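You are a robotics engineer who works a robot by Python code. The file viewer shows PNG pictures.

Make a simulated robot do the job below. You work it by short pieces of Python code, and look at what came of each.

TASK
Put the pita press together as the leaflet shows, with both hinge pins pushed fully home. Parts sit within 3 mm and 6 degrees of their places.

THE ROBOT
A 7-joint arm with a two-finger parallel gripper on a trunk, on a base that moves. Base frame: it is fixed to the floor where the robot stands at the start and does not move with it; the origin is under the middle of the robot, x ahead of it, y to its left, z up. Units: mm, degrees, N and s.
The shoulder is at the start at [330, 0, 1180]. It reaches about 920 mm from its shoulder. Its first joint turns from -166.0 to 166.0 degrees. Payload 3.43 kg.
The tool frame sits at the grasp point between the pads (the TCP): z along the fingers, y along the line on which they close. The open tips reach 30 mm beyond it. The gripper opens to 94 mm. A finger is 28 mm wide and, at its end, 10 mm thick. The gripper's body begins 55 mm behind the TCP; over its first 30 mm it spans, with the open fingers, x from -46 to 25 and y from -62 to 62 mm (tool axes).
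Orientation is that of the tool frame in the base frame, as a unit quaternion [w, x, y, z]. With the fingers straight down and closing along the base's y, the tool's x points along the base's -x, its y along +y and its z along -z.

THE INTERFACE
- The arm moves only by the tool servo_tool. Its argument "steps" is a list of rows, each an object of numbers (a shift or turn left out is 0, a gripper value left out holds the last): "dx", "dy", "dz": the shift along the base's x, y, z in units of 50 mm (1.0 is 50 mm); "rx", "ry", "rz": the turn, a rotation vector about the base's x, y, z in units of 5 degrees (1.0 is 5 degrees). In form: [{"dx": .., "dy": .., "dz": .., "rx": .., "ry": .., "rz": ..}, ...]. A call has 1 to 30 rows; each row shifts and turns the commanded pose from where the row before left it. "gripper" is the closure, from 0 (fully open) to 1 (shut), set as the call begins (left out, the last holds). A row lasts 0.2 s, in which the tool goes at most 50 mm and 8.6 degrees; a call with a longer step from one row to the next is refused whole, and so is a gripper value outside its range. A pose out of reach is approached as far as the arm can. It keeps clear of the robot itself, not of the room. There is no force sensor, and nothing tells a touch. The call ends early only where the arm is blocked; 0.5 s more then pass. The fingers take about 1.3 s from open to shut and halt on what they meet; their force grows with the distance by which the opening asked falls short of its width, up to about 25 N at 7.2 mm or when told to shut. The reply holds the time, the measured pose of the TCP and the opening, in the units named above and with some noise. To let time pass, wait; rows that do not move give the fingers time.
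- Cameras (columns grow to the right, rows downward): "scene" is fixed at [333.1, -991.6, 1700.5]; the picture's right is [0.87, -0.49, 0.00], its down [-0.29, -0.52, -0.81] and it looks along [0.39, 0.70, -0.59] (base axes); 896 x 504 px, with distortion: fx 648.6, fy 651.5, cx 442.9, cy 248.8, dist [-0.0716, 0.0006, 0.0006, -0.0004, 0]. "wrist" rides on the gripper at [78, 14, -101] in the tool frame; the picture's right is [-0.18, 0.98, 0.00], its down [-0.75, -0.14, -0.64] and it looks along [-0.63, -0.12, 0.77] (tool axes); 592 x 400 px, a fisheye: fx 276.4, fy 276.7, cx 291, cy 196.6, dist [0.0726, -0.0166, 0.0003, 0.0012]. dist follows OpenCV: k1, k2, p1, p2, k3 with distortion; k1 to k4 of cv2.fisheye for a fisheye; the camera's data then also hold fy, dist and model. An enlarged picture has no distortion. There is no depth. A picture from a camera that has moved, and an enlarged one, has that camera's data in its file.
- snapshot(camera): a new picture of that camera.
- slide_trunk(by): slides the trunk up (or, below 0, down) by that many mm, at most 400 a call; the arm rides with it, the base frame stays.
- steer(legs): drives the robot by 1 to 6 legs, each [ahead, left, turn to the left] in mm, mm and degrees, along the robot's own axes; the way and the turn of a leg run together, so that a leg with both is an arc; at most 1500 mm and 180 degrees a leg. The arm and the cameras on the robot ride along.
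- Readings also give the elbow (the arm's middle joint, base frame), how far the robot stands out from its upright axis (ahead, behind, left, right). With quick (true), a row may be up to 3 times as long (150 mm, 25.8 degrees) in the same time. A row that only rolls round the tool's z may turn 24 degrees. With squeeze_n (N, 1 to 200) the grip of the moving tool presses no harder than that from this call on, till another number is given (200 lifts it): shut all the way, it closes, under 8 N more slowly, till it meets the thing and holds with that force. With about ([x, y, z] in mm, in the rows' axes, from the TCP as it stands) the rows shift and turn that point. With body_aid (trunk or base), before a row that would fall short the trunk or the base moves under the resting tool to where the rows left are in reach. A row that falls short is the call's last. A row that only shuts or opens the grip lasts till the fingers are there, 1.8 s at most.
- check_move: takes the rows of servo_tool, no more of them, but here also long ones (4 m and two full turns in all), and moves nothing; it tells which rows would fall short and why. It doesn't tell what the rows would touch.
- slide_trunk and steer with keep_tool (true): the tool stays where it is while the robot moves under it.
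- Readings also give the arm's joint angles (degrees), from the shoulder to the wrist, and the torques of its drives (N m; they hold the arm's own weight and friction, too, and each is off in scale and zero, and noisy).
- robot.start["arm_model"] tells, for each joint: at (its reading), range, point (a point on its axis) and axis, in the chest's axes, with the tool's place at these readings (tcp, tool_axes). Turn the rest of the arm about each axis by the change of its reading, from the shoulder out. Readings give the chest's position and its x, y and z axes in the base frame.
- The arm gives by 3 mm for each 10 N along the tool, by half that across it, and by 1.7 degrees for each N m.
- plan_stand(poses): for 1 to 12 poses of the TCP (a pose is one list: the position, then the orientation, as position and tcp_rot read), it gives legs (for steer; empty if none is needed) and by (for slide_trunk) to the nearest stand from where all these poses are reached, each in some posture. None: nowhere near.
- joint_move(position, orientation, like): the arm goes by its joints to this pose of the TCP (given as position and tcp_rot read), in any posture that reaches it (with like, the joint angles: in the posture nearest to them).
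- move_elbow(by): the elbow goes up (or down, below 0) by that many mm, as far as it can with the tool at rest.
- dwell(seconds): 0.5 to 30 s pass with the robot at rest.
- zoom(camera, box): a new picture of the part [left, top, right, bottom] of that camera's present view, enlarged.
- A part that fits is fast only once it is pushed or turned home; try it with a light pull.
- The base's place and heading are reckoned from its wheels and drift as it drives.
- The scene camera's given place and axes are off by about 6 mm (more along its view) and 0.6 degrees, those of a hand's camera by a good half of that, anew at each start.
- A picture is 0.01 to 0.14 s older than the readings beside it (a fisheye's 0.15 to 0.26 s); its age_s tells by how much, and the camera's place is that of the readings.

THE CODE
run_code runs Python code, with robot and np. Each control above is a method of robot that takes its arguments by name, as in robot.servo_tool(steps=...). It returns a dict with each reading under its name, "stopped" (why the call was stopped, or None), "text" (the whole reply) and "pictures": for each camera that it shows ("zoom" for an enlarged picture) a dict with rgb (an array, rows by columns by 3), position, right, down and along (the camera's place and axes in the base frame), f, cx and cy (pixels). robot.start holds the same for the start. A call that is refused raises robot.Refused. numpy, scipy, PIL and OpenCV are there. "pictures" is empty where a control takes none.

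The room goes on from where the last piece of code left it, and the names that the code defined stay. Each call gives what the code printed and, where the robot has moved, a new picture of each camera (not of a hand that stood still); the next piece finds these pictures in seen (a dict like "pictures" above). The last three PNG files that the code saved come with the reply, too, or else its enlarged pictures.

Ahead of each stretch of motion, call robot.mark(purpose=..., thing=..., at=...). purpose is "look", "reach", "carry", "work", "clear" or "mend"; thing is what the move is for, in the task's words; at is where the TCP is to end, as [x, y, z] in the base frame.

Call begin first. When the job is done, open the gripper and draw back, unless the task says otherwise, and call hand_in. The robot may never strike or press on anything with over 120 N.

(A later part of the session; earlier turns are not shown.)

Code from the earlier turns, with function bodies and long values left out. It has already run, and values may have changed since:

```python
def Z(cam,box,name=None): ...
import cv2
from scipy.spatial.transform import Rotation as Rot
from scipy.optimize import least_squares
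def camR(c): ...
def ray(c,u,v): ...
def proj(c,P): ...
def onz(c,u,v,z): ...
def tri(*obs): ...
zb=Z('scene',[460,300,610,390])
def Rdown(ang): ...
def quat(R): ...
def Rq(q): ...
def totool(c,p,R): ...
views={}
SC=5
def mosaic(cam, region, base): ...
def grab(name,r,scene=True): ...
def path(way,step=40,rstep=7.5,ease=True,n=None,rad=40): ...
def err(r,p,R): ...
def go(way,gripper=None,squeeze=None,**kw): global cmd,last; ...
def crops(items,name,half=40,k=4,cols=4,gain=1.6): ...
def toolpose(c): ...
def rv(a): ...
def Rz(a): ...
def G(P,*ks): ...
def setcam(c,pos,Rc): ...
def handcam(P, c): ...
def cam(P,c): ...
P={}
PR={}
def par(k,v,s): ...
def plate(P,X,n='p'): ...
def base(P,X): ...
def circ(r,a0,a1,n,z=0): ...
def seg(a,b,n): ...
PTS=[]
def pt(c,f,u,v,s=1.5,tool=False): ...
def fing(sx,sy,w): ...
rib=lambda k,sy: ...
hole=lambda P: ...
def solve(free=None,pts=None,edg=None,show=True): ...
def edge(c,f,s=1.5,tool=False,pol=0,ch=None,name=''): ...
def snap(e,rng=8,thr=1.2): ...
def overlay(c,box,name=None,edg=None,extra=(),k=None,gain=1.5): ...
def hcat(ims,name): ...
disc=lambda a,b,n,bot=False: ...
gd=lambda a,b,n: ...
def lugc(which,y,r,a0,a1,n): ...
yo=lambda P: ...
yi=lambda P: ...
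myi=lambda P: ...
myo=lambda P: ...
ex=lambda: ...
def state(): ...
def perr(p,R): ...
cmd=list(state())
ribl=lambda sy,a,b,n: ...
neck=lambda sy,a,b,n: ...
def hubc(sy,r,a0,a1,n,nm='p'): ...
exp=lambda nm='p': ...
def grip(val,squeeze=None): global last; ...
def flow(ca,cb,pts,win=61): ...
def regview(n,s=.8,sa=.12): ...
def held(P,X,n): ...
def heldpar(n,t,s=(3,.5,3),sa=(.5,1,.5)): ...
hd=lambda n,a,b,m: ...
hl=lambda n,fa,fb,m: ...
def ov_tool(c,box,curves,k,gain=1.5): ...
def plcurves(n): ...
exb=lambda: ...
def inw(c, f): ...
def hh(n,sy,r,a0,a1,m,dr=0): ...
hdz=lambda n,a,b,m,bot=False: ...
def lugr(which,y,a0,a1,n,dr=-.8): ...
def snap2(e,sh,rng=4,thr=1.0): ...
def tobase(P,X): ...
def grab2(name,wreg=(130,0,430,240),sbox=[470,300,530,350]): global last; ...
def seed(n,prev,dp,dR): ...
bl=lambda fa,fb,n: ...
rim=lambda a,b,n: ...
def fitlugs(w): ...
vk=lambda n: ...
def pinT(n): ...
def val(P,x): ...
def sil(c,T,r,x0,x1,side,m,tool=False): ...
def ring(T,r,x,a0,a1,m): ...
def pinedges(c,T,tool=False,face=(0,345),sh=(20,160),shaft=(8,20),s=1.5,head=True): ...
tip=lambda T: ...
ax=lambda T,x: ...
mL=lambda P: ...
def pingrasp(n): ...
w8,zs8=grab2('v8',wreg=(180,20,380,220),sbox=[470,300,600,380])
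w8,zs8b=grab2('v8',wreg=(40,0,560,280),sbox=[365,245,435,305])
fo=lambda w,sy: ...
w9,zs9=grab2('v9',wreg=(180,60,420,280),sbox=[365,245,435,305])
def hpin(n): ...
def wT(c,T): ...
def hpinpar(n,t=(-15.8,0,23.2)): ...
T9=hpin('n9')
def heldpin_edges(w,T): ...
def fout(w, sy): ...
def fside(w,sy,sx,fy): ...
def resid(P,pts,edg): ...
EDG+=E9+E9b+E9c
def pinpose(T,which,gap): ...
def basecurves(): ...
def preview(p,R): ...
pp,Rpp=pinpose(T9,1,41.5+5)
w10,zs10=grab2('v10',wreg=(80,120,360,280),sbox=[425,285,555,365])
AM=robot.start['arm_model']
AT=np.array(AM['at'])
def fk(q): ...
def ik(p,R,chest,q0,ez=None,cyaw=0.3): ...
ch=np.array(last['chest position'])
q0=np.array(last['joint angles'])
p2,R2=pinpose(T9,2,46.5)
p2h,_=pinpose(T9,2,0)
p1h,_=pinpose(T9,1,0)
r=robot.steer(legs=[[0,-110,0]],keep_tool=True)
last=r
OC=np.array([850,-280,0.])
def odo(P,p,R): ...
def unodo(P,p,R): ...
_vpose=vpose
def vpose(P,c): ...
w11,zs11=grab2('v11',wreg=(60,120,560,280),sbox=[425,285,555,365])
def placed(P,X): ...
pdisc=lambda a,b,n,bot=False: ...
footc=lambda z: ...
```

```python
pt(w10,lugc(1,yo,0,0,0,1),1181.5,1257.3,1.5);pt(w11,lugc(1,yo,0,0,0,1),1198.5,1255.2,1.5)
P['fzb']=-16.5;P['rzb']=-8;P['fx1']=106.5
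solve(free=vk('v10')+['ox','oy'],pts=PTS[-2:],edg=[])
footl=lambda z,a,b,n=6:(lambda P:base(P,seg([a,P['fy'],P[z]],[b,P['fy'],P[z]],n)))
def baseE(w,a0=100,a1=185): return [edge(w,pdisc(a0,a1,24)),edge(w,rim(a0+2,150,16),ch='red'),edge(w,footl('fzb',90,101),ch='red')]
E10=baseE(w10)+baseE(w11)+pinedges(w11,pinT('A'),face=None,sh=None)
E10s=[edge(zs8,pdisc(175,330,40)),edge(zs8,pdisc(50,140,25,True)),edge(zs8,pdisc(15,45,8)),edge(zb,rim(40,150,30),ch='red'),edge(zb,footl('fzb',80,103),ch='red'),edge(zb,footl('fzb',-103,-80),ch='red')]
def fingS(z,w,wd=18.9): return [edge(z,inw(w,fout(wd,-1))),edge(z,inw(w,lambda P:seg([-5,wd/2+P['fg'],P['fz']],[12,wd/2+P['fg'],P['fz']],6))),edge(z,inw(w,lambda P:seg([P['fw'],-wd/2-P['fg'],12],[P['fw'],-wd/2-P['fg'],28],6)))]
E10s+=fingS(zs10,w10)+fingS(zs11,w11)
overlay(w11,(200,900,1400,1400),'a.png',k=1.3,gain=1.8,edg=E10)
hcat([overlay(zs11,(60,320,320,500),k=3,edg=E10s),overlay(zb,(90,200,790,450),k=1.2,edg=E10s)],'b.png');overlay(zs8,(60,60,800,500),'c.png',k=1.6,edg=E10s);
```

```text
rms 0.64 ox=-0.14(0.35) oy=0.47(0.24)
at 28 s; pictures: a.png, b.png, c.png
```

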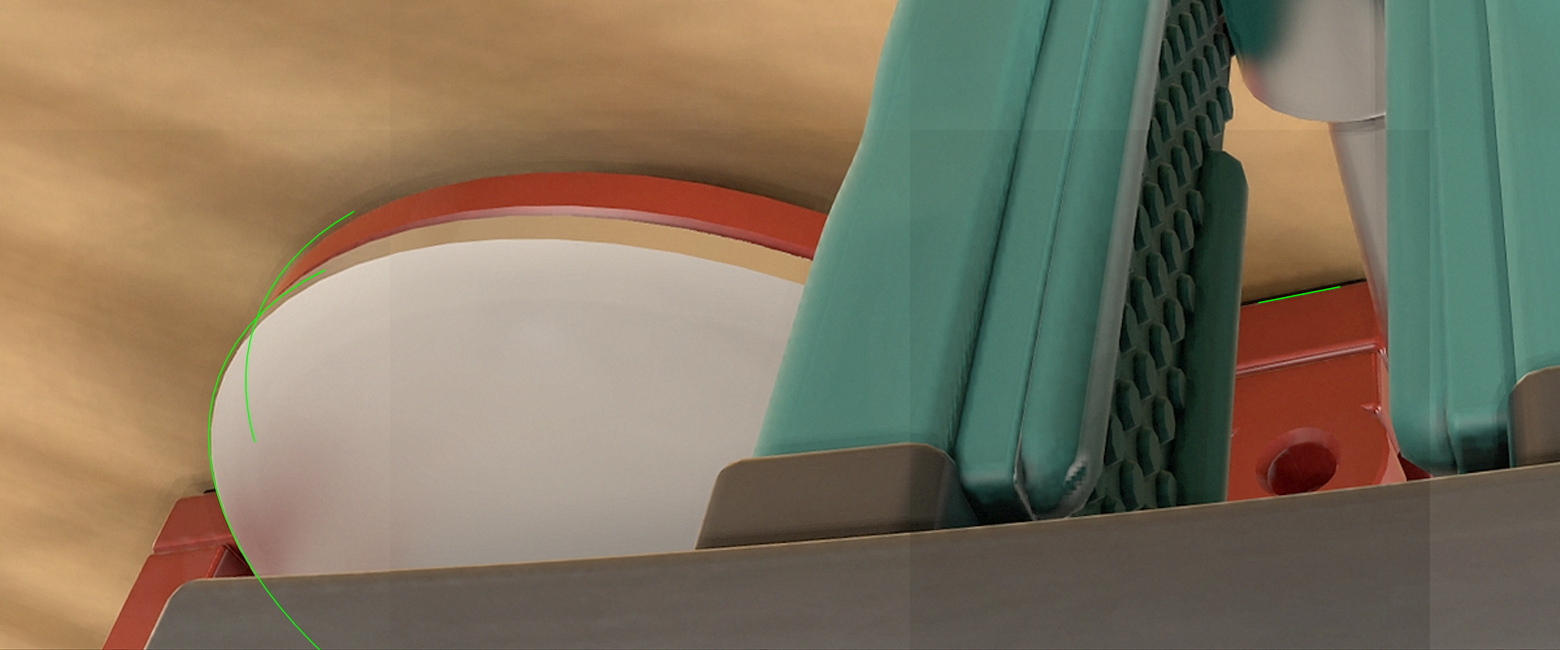

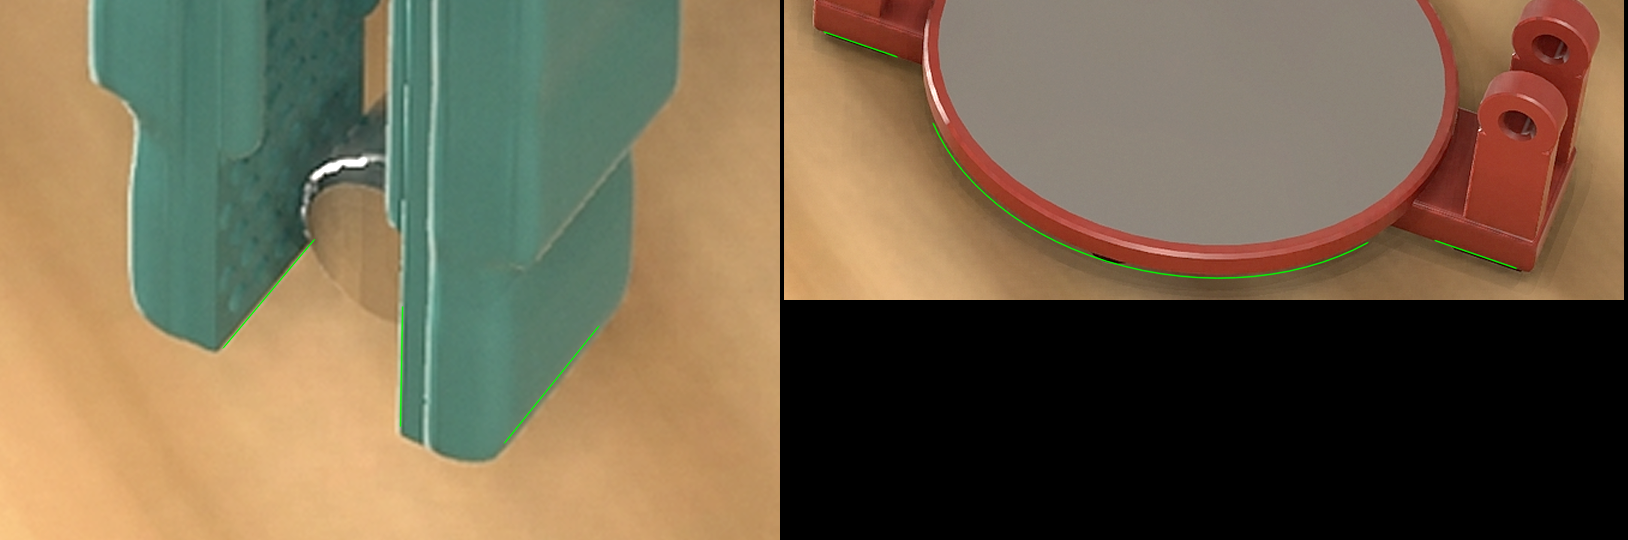

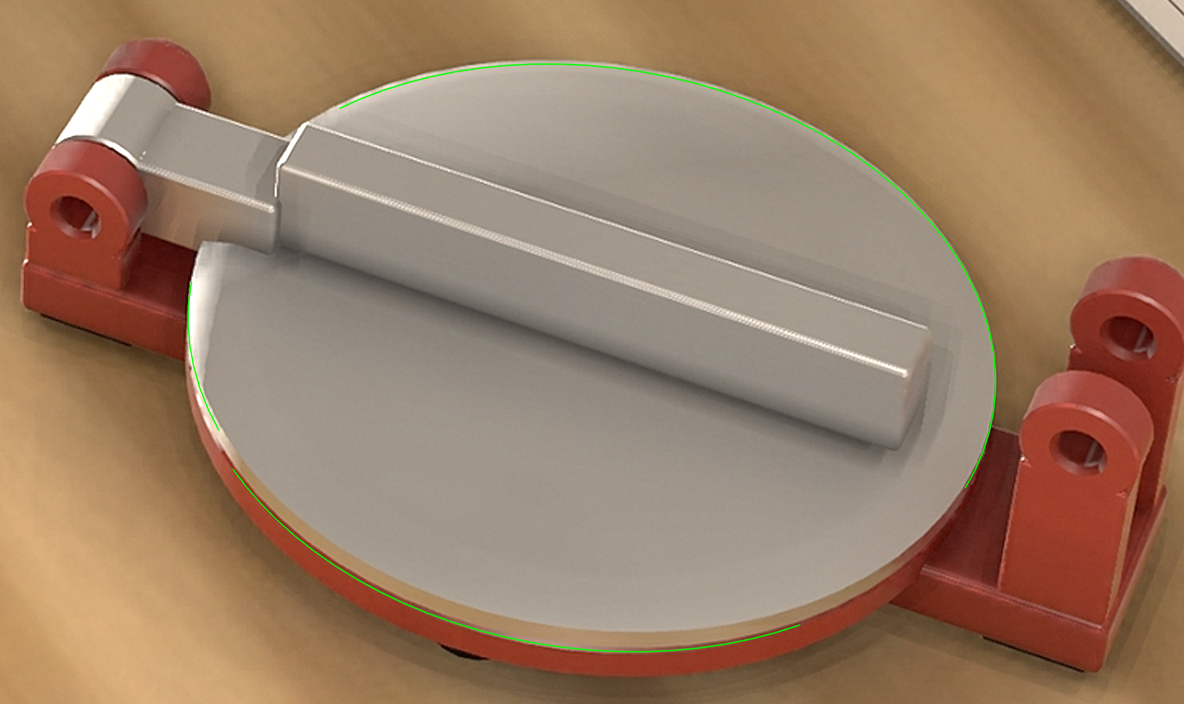

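```python
def baseE(w,a0=48,a1=160,r1=105): return [edge(w,pdisc(a0,a1,30)),edge(w,rim(a0+2,r1,16),ch='red'),edge(w,footl('fzb',90,101),ch='red')]
E10=baseE(w10)+baseE(w11)+pinedges(w11,pinT('A'),face=None,sh=None)
par('qz',.6,.6)
for e,sh in zip(E10s,[(0,-2),(0,-2),(-1,0),(0,-3),(0,-1),(0,-1)]+[(0,0)]*6):snap2(e,sh,3)
fr=['qx','qy','qz','rr','rzb','fzb']
solve(free=fr,pts=PTS[:1],edg=E10s[:6])
for it in range(2):
    for e in E10:snap(e,[7,4][it],1.0)
    solve(free=vk('v10')+vk('v11')+['ox','oy','oa'],pts=PTS[-2:],edg=E10,show=False)
for e in E10s:snap(e,3,1.0)
for e in E10:snap(e,3,1.0)
solve(edg=EDG+E10+E10s)
overlay(w11,(200,900,1400,1400),'a.png',k=1.3,gain=1.8,edg=E10)
hcat([overlay(zs11,(60,320,320,500),k=3,edg=E10s),overlay(w11,(2250,1100,2600,1400),k=2,edg=E10)],'b.png')
def pinrel(w,T):
    o,R=wT(w,T)(P);return tobase(P,o)[0],tobase(P,o+R[:,0]*P['nl'])[0]
print(pinrel(w10,T9),pinrel(w11,T9))
```

```text
rms 0.34 qx=-0.25(0.14) qy=0.23(0.43) qz=0.82(0.43) rr=74.90(0.43) rzb=-7.25(0.57) fzb=-16.28(0.21)
rms 0.41 hx=-2.46(0.26) hy=4.15(0.20) hz=4.65(0.43) ha=-0.12(0.06) hb=0.14(0.08) hc=-0.03(0.07) sx=-3.00(1.71) sy=-3.42(1.50) sz=-4.22(1.88) sa=-0.36(0.06) sb=0.12(0.07) sc=0.13(0.08) fz=29.95(0.29) fw=13.70(0.11) fg=0.88(0.09) px=951.59(0.41) py=80.81(0.40) pz=808.08(0.54) pa=79.24(0.20) pr=75.20(0.11) pt=3.99(0.17) ribh=22.49(0.46) ribw=7.12(0.51) r0=-61.86(0.38) r1=62.25(0.45) ph=96.23(0.17) phz=5.96(0.32) phw=9.88(0.04) bx=903.50(0.39) by=-310.36(0.41) bz=820.32(0.50) ba=124.91(0.10) br=71.12(0.11) L1=96.22(0.15) L2=96.44(0.26) H1=11.29(0.22) H2=35.61(0.36) yo=20.90(0.18) yi=10.73(0.18) lr=10.76(0.04) hr=5.41(0.06) y0=0.00(0.05) nh=15.00(3.00) phr=11.22(0.09) g4x=-32.00(3.00) g4y=0.00(0.50) g4z=37.30(3.00) g4a=0.00(0.50) g4b=0.00(1.00) g4c=0.00(0.50) g5x=-31.77(0.20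) g5y=0.02(0.09) g5z=34.94(0.42) g5a=0.15(0.08) g5b=0.30(0.13) g5c=-0.17(0.08) rr=75.08(0.30) rz=-1.50(1.50) rzb=-7.14(0.36) Ax=768.47(0.37) Ay=41.47(0.37) Az=813.23(0.50) Aa=-3.02(0.15) Bx=764.85(0.34) By=-23.58(0.33) Bz=813.21(0.49) Ba=-3.22(0.19) nR=9.97(0.03) nL=15.68(0.06) nr=3.99(0.03) nl=41.50(0.21) ntr=2.00(1.00) ntl=4.00(2.00) n9x=-15.96(0.18) n9y=-0.04(0.08) n9z=23.39(0.37) n9a=-0.00(0.01) n9b=-0.21(0.29) n9c=0.18(0.18) fo=10.95(0.21) ox=-0.08(0.89) oy=0.07(0.89) oa=-0.20(0.16) qx=-0.24(0.12) qy=0.16(0.23) qa=-0.00(0.49) fy=21.06(0.88) fzb=-16.39(0.94) fzt=-5.00(2.00) fx1=107.00(2.00) qz=0.73(0.27)
(array([124.65,  88.49,  25.33]), array([121.02,  47.15,  25.23])) (array([122.8 ,  89.34,  26.06]), array([118.92,  48.02,  25.93]))
at 28 s; pictures: a.png, b.png
```

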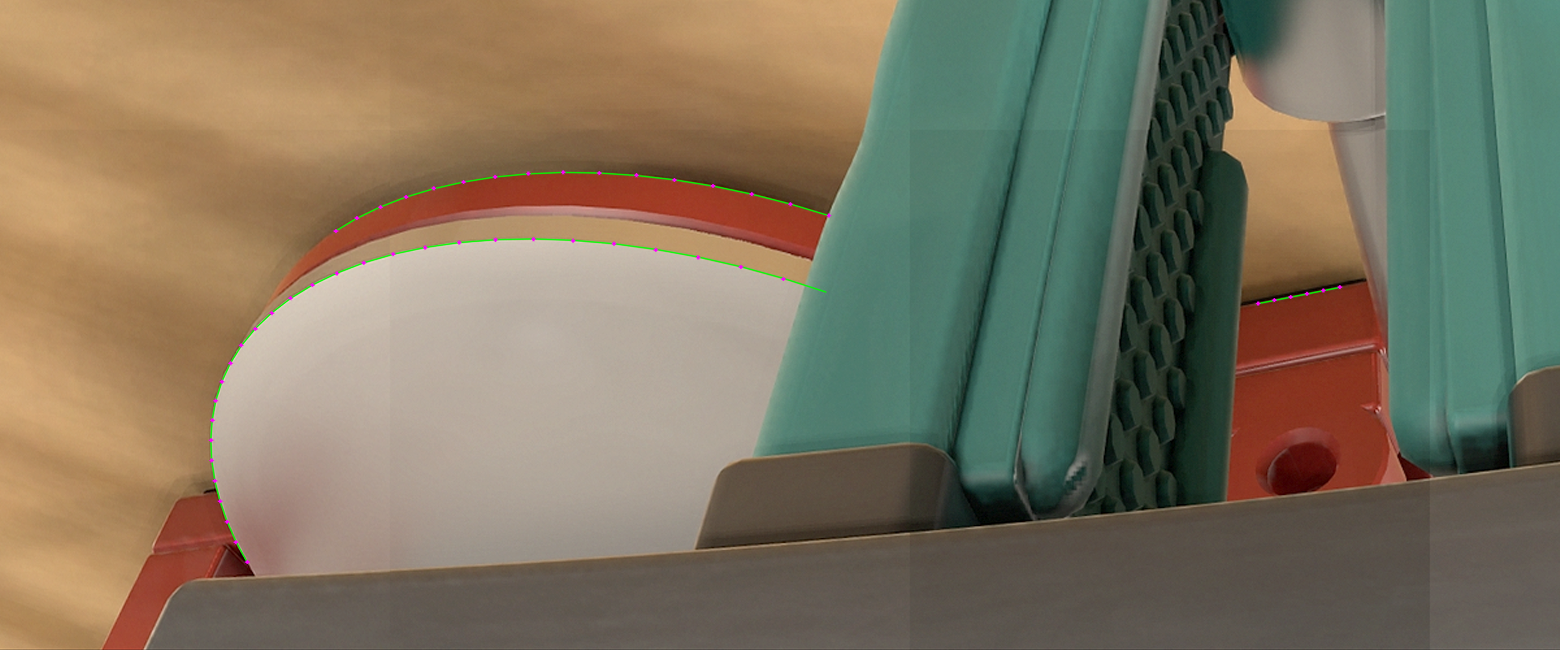

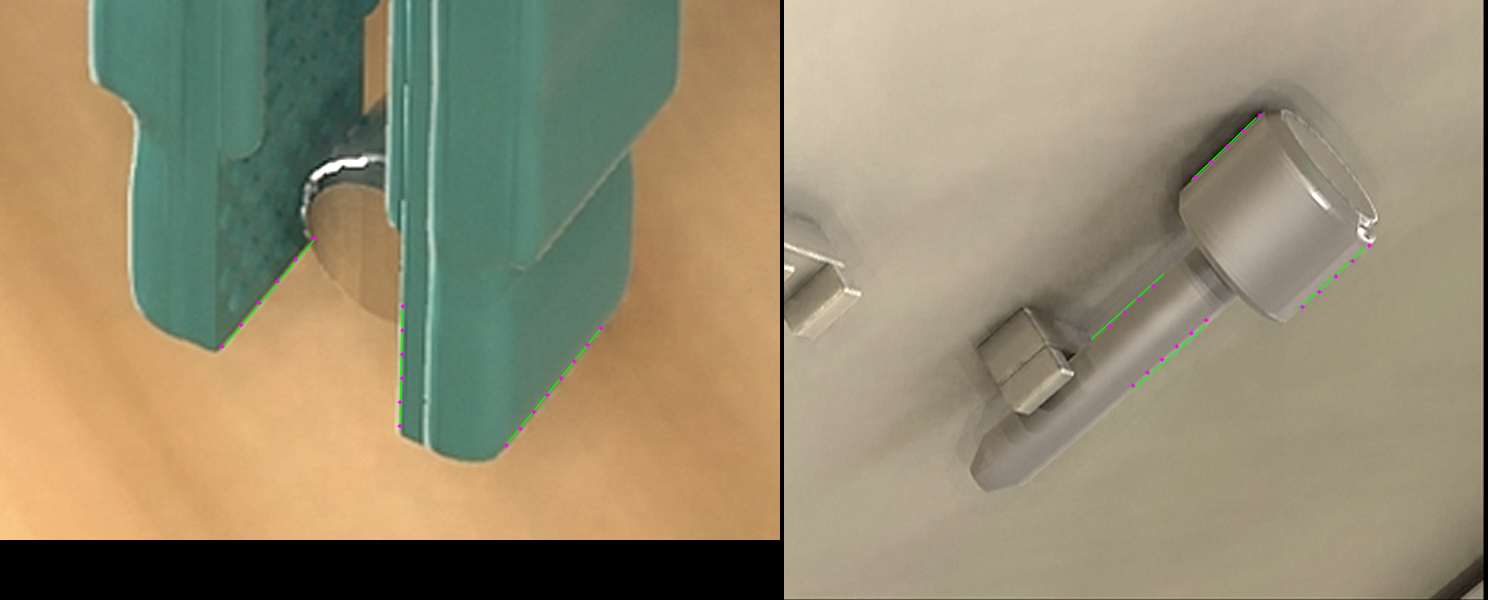

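```python
EDG+=E10+E10s
_go=go
def go(way,**kw):
    rows=path([tuple(cmd)]+way,**{k:v for k,v in kw.items() if k not in('gripper','squeeze')})
    t=robot.check_move(steps=rows)['text']
    if 'every row is in reach' not in t: raise RuntimeError(t)
    return _go(way,**kw)
cmd=list(unodo(P,*vpose(P,w11)));print(cmd[0],last['position'])
pp,Rpp=unodo(P,*pinpose(T9,1,41.5+5));u=Rz(P['ba']-90)[:,0]
r=go([(pp-u*15,Rpp),(pp,Rpp)],step=9,rad=8)
print(r['text'])
w12,zs12=grab2('v12',wreg=(60,120,380,280),sbox=[425,285,555,365])
def seedcmd(n):
    c=views[n]['w'];p,R=toolpose(c)
    for k,x in zip('xyz',cmd[0]-p):P[n+k]=float(x)
    for k,x in zip('abc',np.degrees(Rot.from_matrix(cmd[1]@R.T).as_rotvec())):P[n+k]=float(x)
seedcmd('v12')
lugside=lambda wch,sx:(lambda P:base(P,seg([(P['L1'] if wch==1 else -P['L2'])+sx*P['lw'],P['yo']-.4,-3],[(P['L1'] if wch==1 else -P['L2'])+sx*P['lw'],P['yo']-.4,4],5)))
par('lw',9.7,.5)
E12=baseE(w12,55,160,105)[:2]+[edge(w12,footl('fzb',78,90),ch='red'),edge(w12,lugside(1,-1))]
E12s=fingS(zs12,w12)
overlay(w12,(100,700,1500,1400),'a.png',k=1.15,gain=1.8,edg=E12+heldpin_edges(w12,T9),extra=[lugc(1,yo,'lr',-20,200,30)(P),lugc(1,yo,'hr',0,360,30)(P)]);overlay(zs12,(100,150,600,480),'b.png',k=2.5,edg=E12s,extra=[tip(wT(w12,T9))(P)]);
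```

```text
[ 746.27 -269.08  869.87] [746.8, -269.8, 870.1]
t 30.0 rows 8 stopped None pos [780.3, -278.7, 855.7] err ([0.08, 0.75, 0.65], [0.02, 0.16, -0.13]) w 18.7 
 q [66.2, 106.6, -122.8, 130.1, -97.9, 54.9, -154.0] tau [0.06, 14.27, 8.47, 0.16, 0.95, -0.25, 0.38] elbow [679.5, -523.0, 1256.2] chest [505.1, -206.8, 1168.6]
t: 30.0
position: [780.3, -278.7, 855.7]
tcp_rot: [-0.003, -0.302, 0.953, 0.0]
width: 18.7
joint angles: [66.2, 106.6, -122.8, 130.1, -97.9, 54.9, -154.0]
joint torques: [0.06, 14.27, 8.47, 0.16, 0.95, -0.25, 0.38]
elbow: [679.5, -523.0, 1256.2]
joints allow a turn about the tool's z of: [350.0, -20.0]
trunk travel left (down, up): [-365.0, 245.0]
robot x, y, heading: [171.0, -199.7, 0.1]
stands out: [717.0, 450.0, 323.0, 402.0]
chest position: [505.1, -206.8, 1168.6]
chest axes: [[1.0, -0.0046, -0.0002], [0.0046, 1.0, 0.0001], [0.0002, -0.0001, 1.0]]
at 30 s; pictures: scene, wrist, a.png, b.png
```

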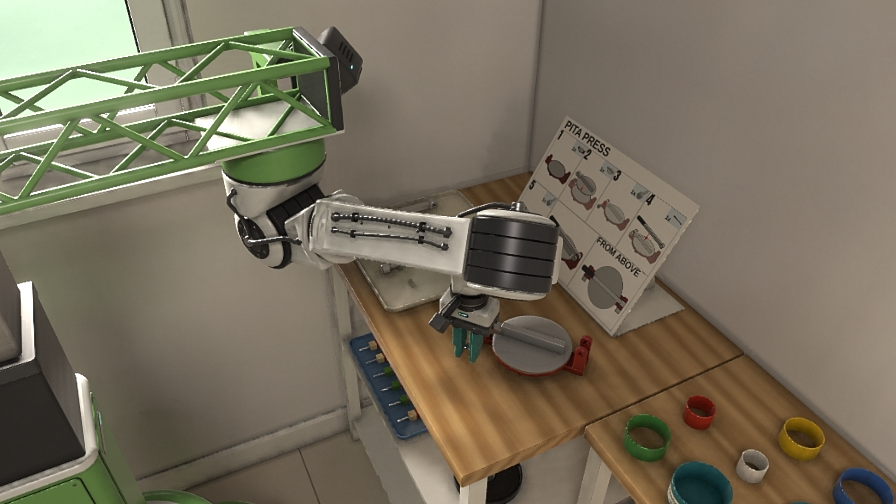

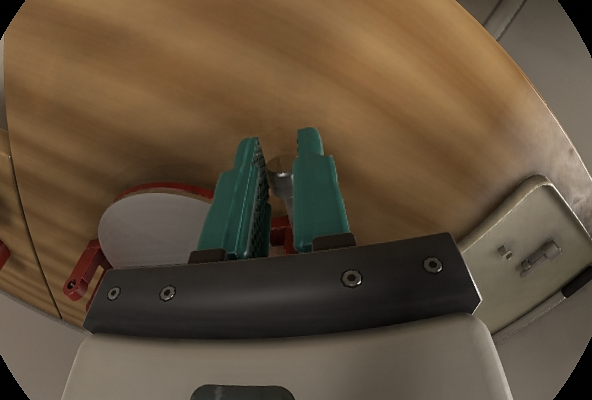

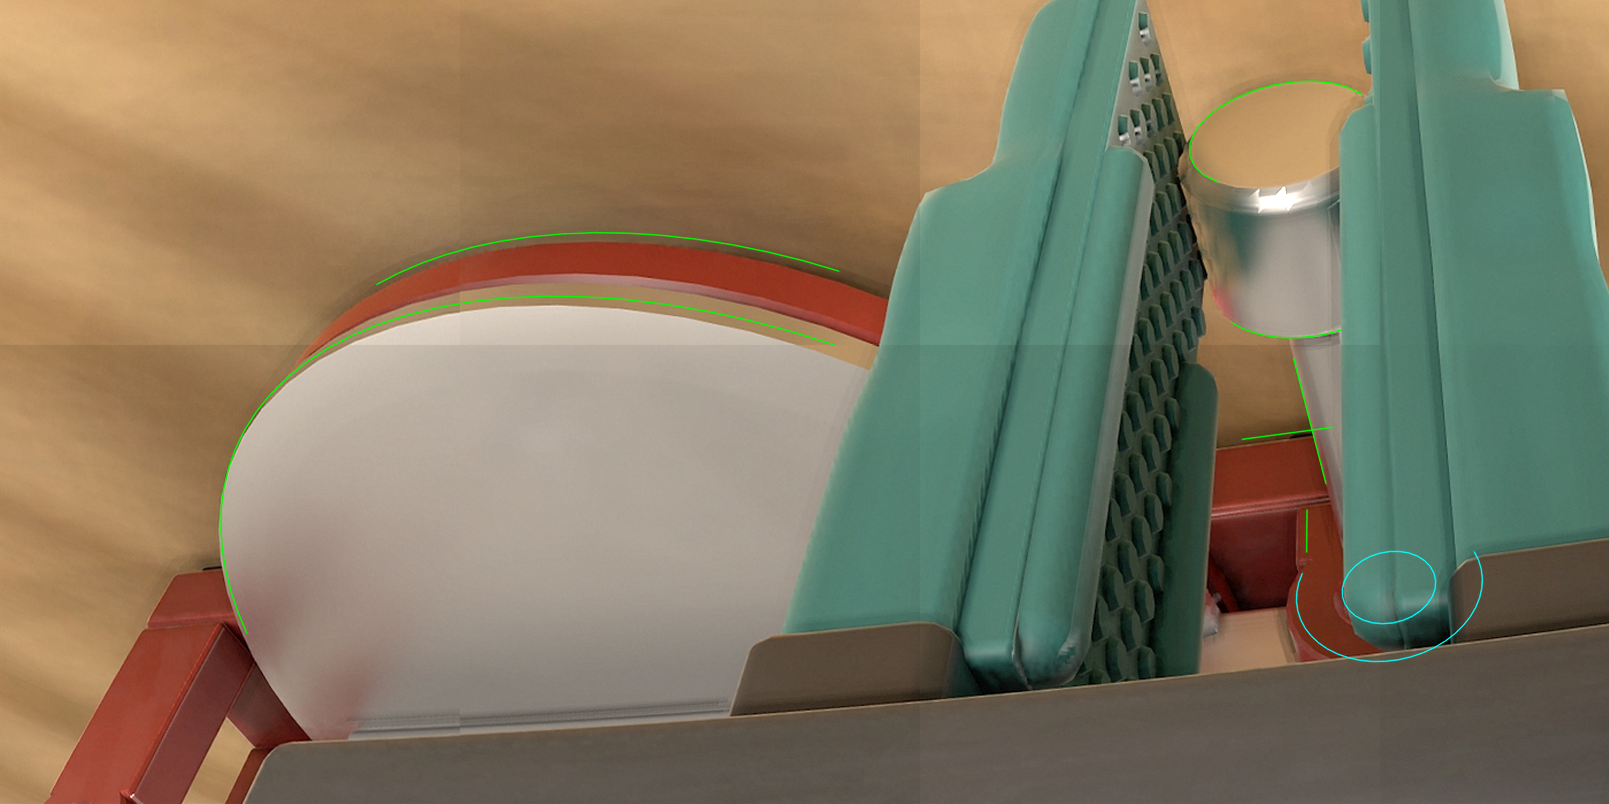

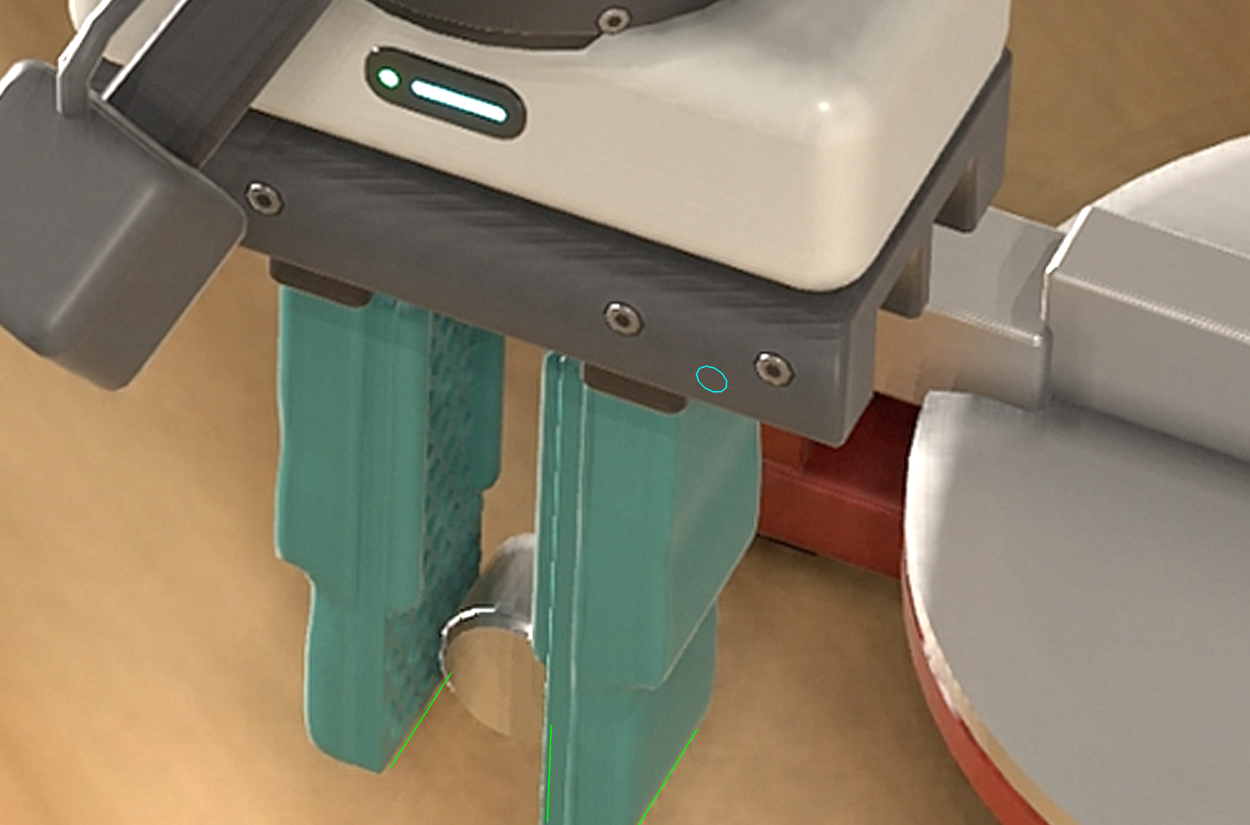

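```python
def grab2(name,wreg=(130,0,430,240),sbox=[470,300,530,350]):
    w=robot.snapshot(camera='wrist')['pictures']['wrist']
    v={'p':np.array(last['position']),'R':Rq(last['tcp_rot']),'width':last['width'],'q':last['joint angles'],'cmd':list(cmd)}
    m=mosaic('wrist',wreg,w)
    full=np.zeros((1650,2760,3),np.uint8);x0,y0,x1,y1=wreg
    full[y0*SC:y1*SC,(x0-40)*SC:(x1-40)*SC]=m['rgb'];m['rgb']=full;m['cx']+=(x0-40)*SC;m['cy']+=y0*SC
    v['w']=m;v['z']=Z('scene',sbox);views[name]=v;regview(name);seedcmd(name);return v['w'],v['z']
w12,zs12=grab2('v12',wreg=(40,150,590,310),sbox=[425,300,555,375])
lugface=lambda wch,a0,a1,n:lugr(wch,lambda P:P['yo']-.8,a0,a1,n,0)
E12=baseE(w12,55,160,105)[:2]+[edge(w12,footl('fzb',75,84),ch='red'),edge(w12,lugc(1,yo,'hr',150,200,5))]
E12s=fingS(zs12,w12,18.8)
for e,sh in zip(E12,[(-1,6),(-1,8),(-1,7),(-8,7)]):snap2(e,sh,5)
for e in E12s:snap2(e,(-2,1),3)
solve(free=vk('v12'),pts=PTS[:1],edg=E12+E12s,show=False)
E12+=pinedges(w12,pinT('A'),face=None,sh=None)+[edge(w12,lugc(2,yo,'hr',0,345,16)),edge(w12,lugr(1,lambda P:P['yo']-.8,150,195,6,0))]
for e in E12+E12s:snap(e,3,1.0)
solve(free=vk('v12'),pts=PTS[:1],edg=E12+E12s,show=False);print(pinrel(w12,T9))
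solve(edg=EDG+E12+E12s,show=False);print(pinrel(w12,T9),G(P,'L1','yo','H1'))
hcat([overlay(w12,(1100,1000,1400,1300),k=2.4,gain=2,edg=E12,extra=[tip(wT(w12,T9))(P)]),overlay(w12,(80,1150,380,1550),k=1.8,gain=2,edg=E12),overlay(w12,(2350,1150,2650,1450),k=1.5,edg=E12)],'a.png');overlay(zs12,(150,200,500,450),'b.png',k=3,edg=E12s,extra=[ring(wT(w12,T9),8.5,mL,0,360,30)(P)]);
```

```text
(array([96.87, 67.9 , 10.51]), array([96.8 , 26.4 , 10.47]))
(array([96.91, 67.83, 10.45]), array([96.84, 26.33, 10.35])) [96.22 20.85 11.28]
at 30 s; pictures: a.png, b.png
```

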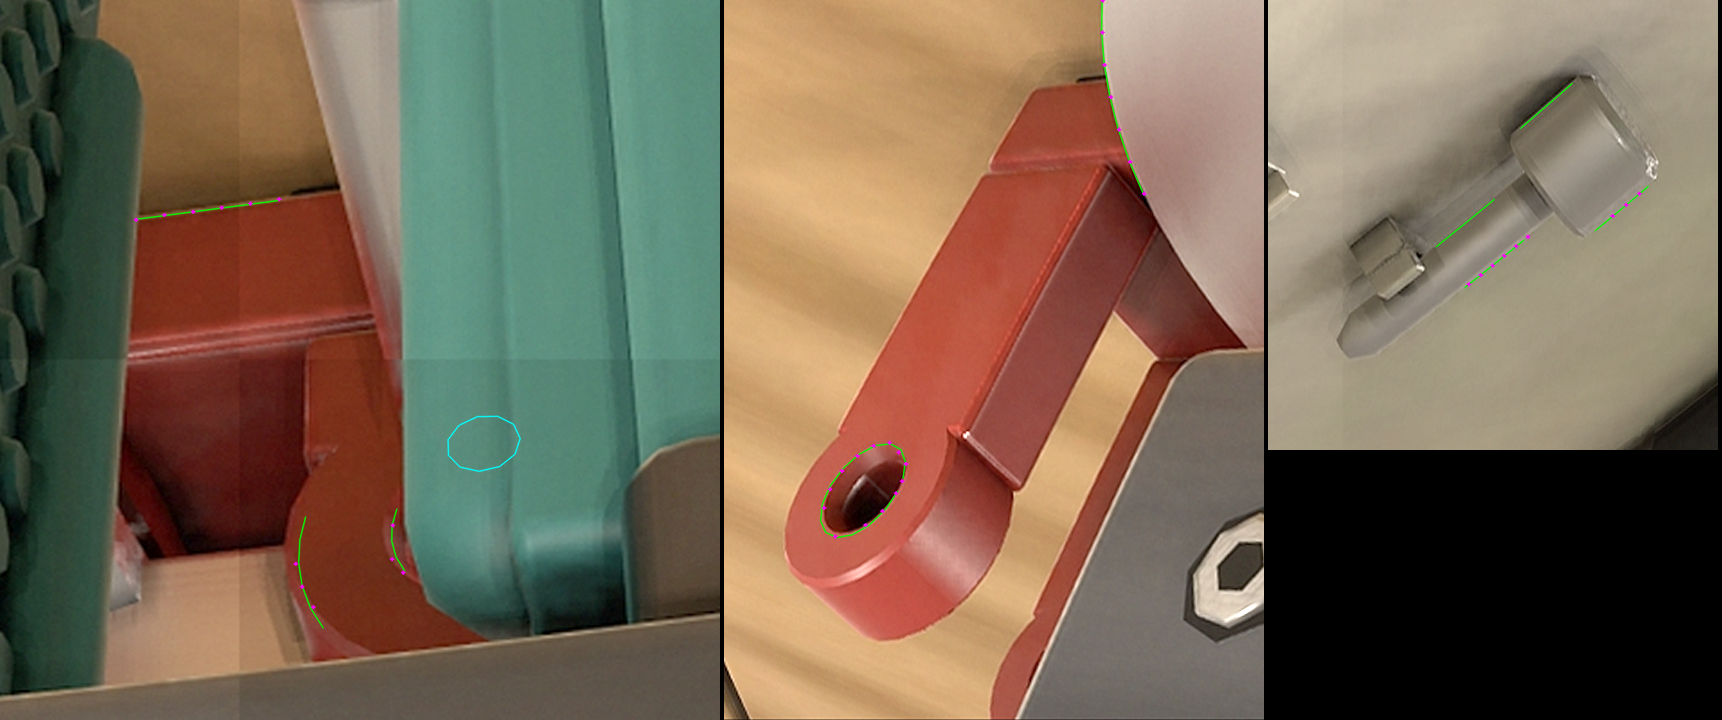

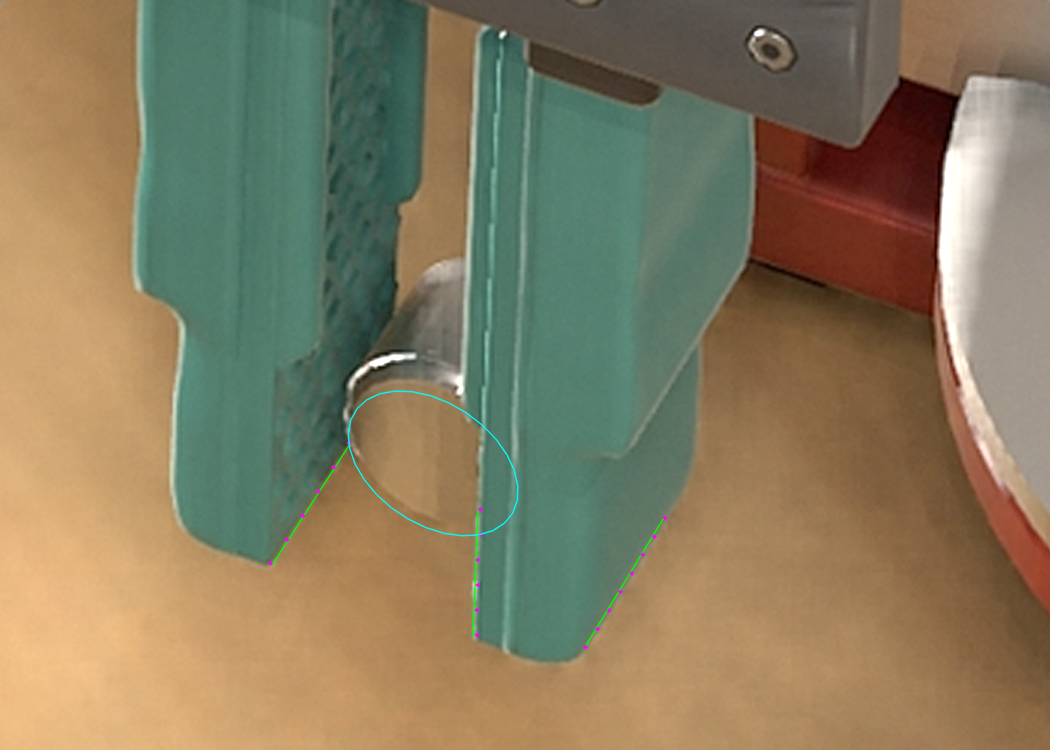

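```python
def faceS(z,w,T): return [edge(z,ring(wT(w,T),lambda P:P['nR']-1.5,mL,30,170,12)),edge(z,ring(wT(w,T),lambda P:P['nR']-1.5,mL,-80,0,8))]
its=[]
for z,w in((zs10,w10),(zs11,w11),(zs12,w12)):
    for sy in(1,-1): its.append((z,*proj(cam(P,z),inw(w,lambda P:np.array(fing(1,sy,18.8)(P)))(P))[0],'c%d'%sy))
    its.append((z,*proj(cam(P,z),ax(wT(w,T9),mL)(P))[0],'face'))
for z,w,wd in((zs8b,w8,44.1),(zs9,w9,18.9)): its.append((z,*proj(cam(P,z),inw(w,lambda P:np.array(fing(1,1,wd)(P)))(P))[0],'c1'))
print([(round(a[1],1),round(a[2],1)) for a in its])
crops(its,'a.png',half=30,k=6,cols=3)
```

```text
[(np.float64(127.4), np.float64(437.4)), (np.float64(189.6), np.float64(464.7)), (np.float64(183.4), np.float64(404.9)), (np.float64(131.0), np.float64(439.4)), (np.float64(193.1), np.float64(467.0)), (np.float64(187.2), np.float64(407.0)), (np.float64(237.8), np.float64(392.4)), (np.float64(307.3), np.float64(417.0)), (np.float64(294.1), np.float64(354.4)), (np.float64(299.9), np.float64(250.8)), (np.float64(322.5), np.float64(359.7))]
at 30 s; pictures: a.png
```

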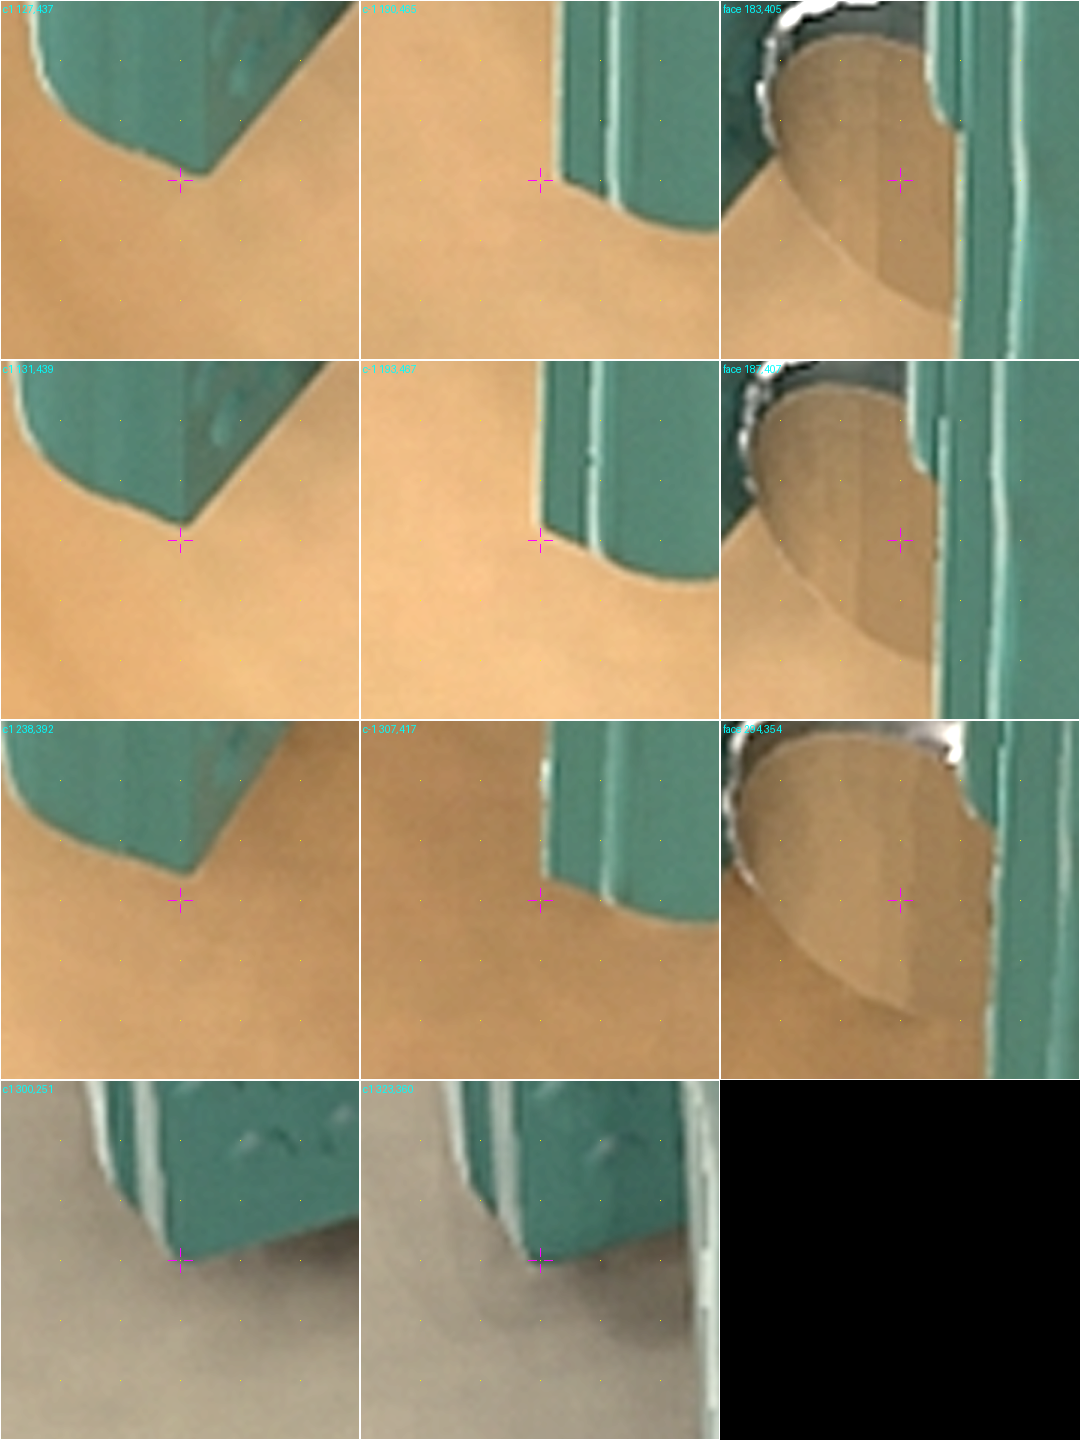

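```python
fc=lambda w,sy,wd:inw(w,lambda P:np.array(fing(1,sy,wd)(P)))
for z,w,sy,wd,u_,v_ in[(zs10,w10,1,18.9,131.7,437.3),(zs10,w10,-1,18.9,192.6,464.7),(zs11,w11,1,18.8,132,437.6),(zs11,w11,-1,18.8,192.8,465),(zs12,w12,1,18.8,239.6,388.9),(zs12,w12,-1,18.8,307.5,413.1),(zs8b,w8,1,44.1,298.9,251.6),(zs9,w9,1,18.9,320.8,361.2)]:
    pt(z,fc(w,sy,wd),u_,v_,.5)
solve(edg=[e for e in EDG if e['c'] is not zs10]+E12+E12s,show=False)
EF=faceS(zs10,w10,T9)+faceS(zs11,w11,T9)+faceS(zs12,w12,T9)
for e in EF+E12s+E12+E10+E10s[6:]:snap(e,3,.7)
solve(edg=EDG+E12+E12s+EF);print(pinrel(w12,T9),G(P,'L1','yo','H1'))
print(resid(P,PTS[-8:],[])[:16]*.5)
for n in('v9','v10','v11','v12'):print(n,G(P,*vk(n)),[round(PR[k][0],2) for k in vk(n)])
hcat([overlay(zs12,(200,280,400,450),k=4,edg=E12s+EF),overlay(zs10,(90,330,290,500),k=4,edg=E10s+EF)],'b.png')
```

```text
rms 0.45 hx=-2.47(0.22) hy=4.32(0.18) hz=4.78(0.38) ha=-0.10(0.06) hb=0.13(0.07) hc=0.01(0.07) sx=-5.36(1.62) sy=-2.13(1.43) sz=-6.21(1.77) sa=-0.36(0.05) sb=-0.02(0.06) sc=0.09(0.07) fz=29.95(0.29) fw=13.74(0.10) fg=0.81(0.05) px=951.62(0.40) py=80.73(0.39) pz=808.35(0.50) pa=79.20(0.20) pr=75.12(0.11) pt=4.26(0.16) ribh=22.41(0.46) ribw=6.99(0.51) r0=-61.82(0.38) r1=62.22(0.45) ph=96.14(0.16) phz=5.86(0.31) phw=9.90(0.04) bx=903.27(0.38) by=-310.26(0.40) bz=820.61(0.47) ba=124.90(0.09) br=71.08(0.11) L1=96.16(0.15) L2=96.24(0.24) H1=11.23(0.22) H2=35.20(0.26) yo=20.90(0.16) yi=10.74(0.16) lr=10.76(0.04) hr=5.39(0.05) y0=0.00(0.05) nh=15.00(3.00) phr=11.17(0.09) g4x=-32.00(3.00) g4y=0.00(0.50) g4z=37.30(3.00) g4a=0.00(0.50) g4b=0.00(1.00) g4c=0.00(0.50) g5x=-31.65(0.17) g5y=0.08(0.09) g5z=34.91(0.37) g5a=0.16(0.08) g5b=0.22(0.13) g5c=-0.14(0.08) rr=74.87(0.25) rz=-1.50(1.50) rzb=-7.10(0.31) Ax=768.52(0.36) Ay=41.52(0.35) Az=813.04(0.45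) Aa=-3.06(0.15) Bx=764.89(0.33) By=-23.54(0.32) Bz=813.05(0.45) Ba=-3.22(0.19) nR=9.97(0.03) nL=15.68(0.06) nr=3.99(0.03) nl=41.64(0.21) ntr=2.00(1.00) ntl=4.00(2.00) n9x=-15.91(0.16) n9y=0.05(0.07) n9z=23.38(0.33) n9a=0.00(0.01) n9b=-0.06(0.25) n9c=0.31(0.16) fo=11.20(0.10) ox=-0.05(0.67) oy=0.45(0.68) oa=-0.24(0.11) qx=-0.19(0.11) qy=0.01(0.18) qa=-0.01(0.49) fy=20.90(0.87) fzb=-16.40(0.94) fzt=-5.00(2.00) fx1=107.00(2.00) qz=0.49(0.23) lw=9.70(0.50)
(array([96.91, 67.2 , 10.54]), array([96.63, 25.56, 10.2 ])) [96.16 20.9  11.23]
[-0.4   0.15  0.18 -0.25  0.05  0.15  0.33 -0.09 -0.57  0.77 -0.25  1.02
  0.43 -0.71  1.02 -1.16]
v9 [ 0.2   1.01  0.43  0.07 -0.03  0.01] [-0.72, 0.28, 0.67, 0.04, -0.02, 0.0]
v10 [ 1.62  1.47 -1.96  0.03 -0.16  0.18] [0.32, 0.21, -0.65, 0.09, -0.05, 0.08]
v11 [ 0.59 -0.74 -0.32 -0.   -0.07  0.03] [0.52, -0.72, -0.15, 0.09, -0.05, 0.05]
v12 [ 0.24  0.37 -1.26  0.07  0.09  0.08] [0.32, 0.32, -0.12, 0.11, -0.02, 0.1]
at 30 s; pictures: b.png
```

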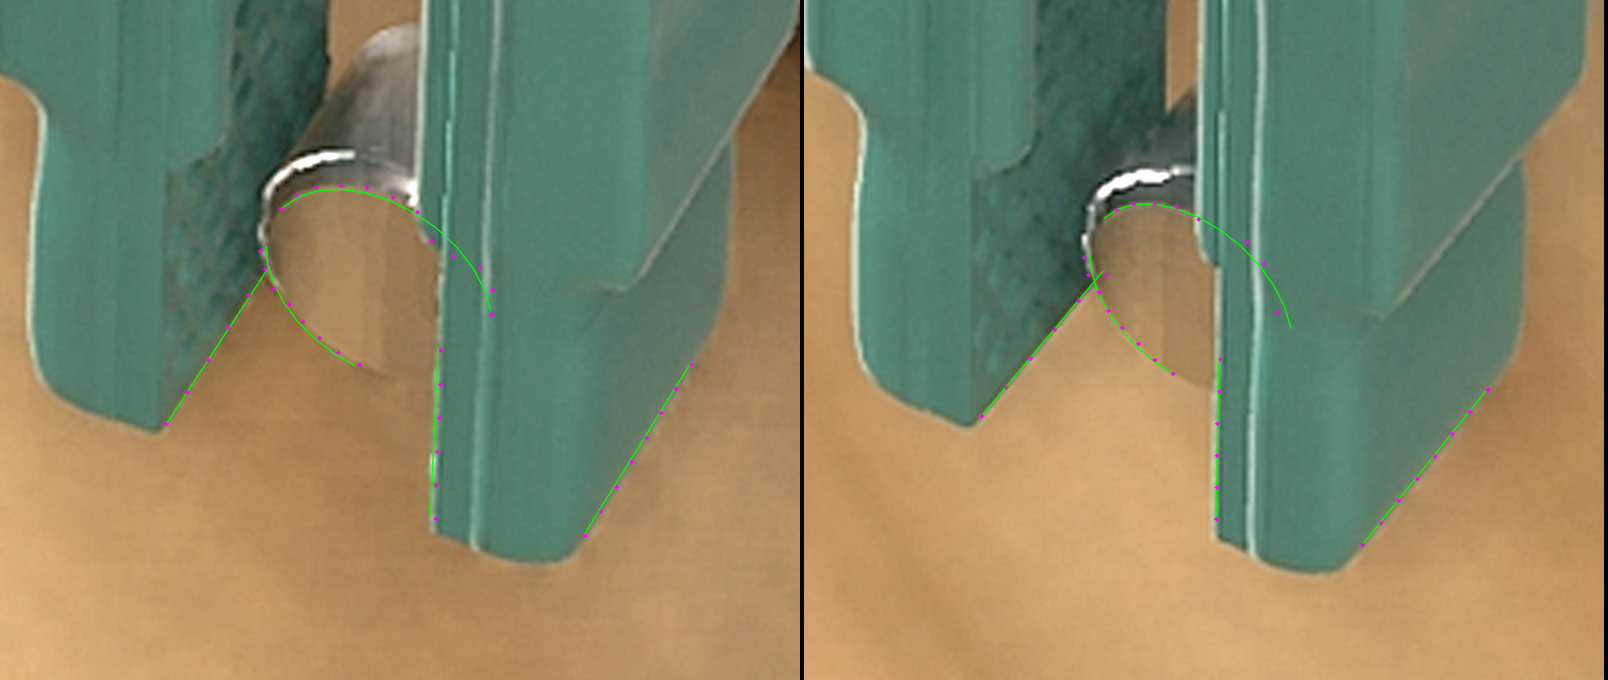

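```python
EDG+=E12+E12s
Rb=Rz(P['ba'])
robot.mark(purpose='work',thing='first hinge pin',at=(cmd[0]+u*46.5).tolist())
p1=cmd[0]+Rb@[-.55,0,0]+[0,0,.7]
r=go([(p1+u*3,cmd[1]),(p1+u*24,cmd[1])],step=4,rad=1,ease=False)
w13,zs13=grab2('v13',wreg=(40,110,400,310),sbox=[470,300,600,380])
def shift(a,b,box):
    x0,y0,x1,y1=box;f=lambda c:cv2.cvtColor(c['rgb'],cv2.COLOR_RGB2GRAY)[y0:y1,x0:x1].astype(np.float32)
    return np.round(cv2.phaseCorrelate(f(a),f(b),cv2.createHanningWindow((x1-x0,y1-y0),cv2.CV_32F))[0],2)
print('high fork moved px',shift(zs8,zs13,(660,200,840,500)),'plate',shift(zs8,zs13,(520,200,660,380)))
overlay(w13,(100,600,1500,1400),'a.png',k=1.1,gain=1.8,edg=heldpin_edges(w13,T9)+baseE(w13,55,160,105)[:2],extra=[lugc(1,yo,'lr',-20,200,30)(P),lugc(1,yo,'hr',0,360,30)(P)]);overlay(zs13,(0,0,896,506),'b.png',k=1.4,extra=basecurves());
```

```text
t 31.7 rows 7 stopped None pos [800.2, -265.5, 855.4] err ([-0.01, 0.66, -0.35], [-0.13, 0.23, -0.13]) w 18.7 
 q [62.9, 105.7, -121.9, 127.2, -96.1, 55.7, -153.8] tau [0.31, 14.27, 8.98, 0.01, 0.81, -0.25, 0.44] elbow [694.8, -516.0, 1248.0] chest [505.2, -206.8, 1168.6]
high fork moved px [0.   0.04] plate [0.04 0.04]
at 32 s; pictures: scene, wrist, a.png, b.png
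```

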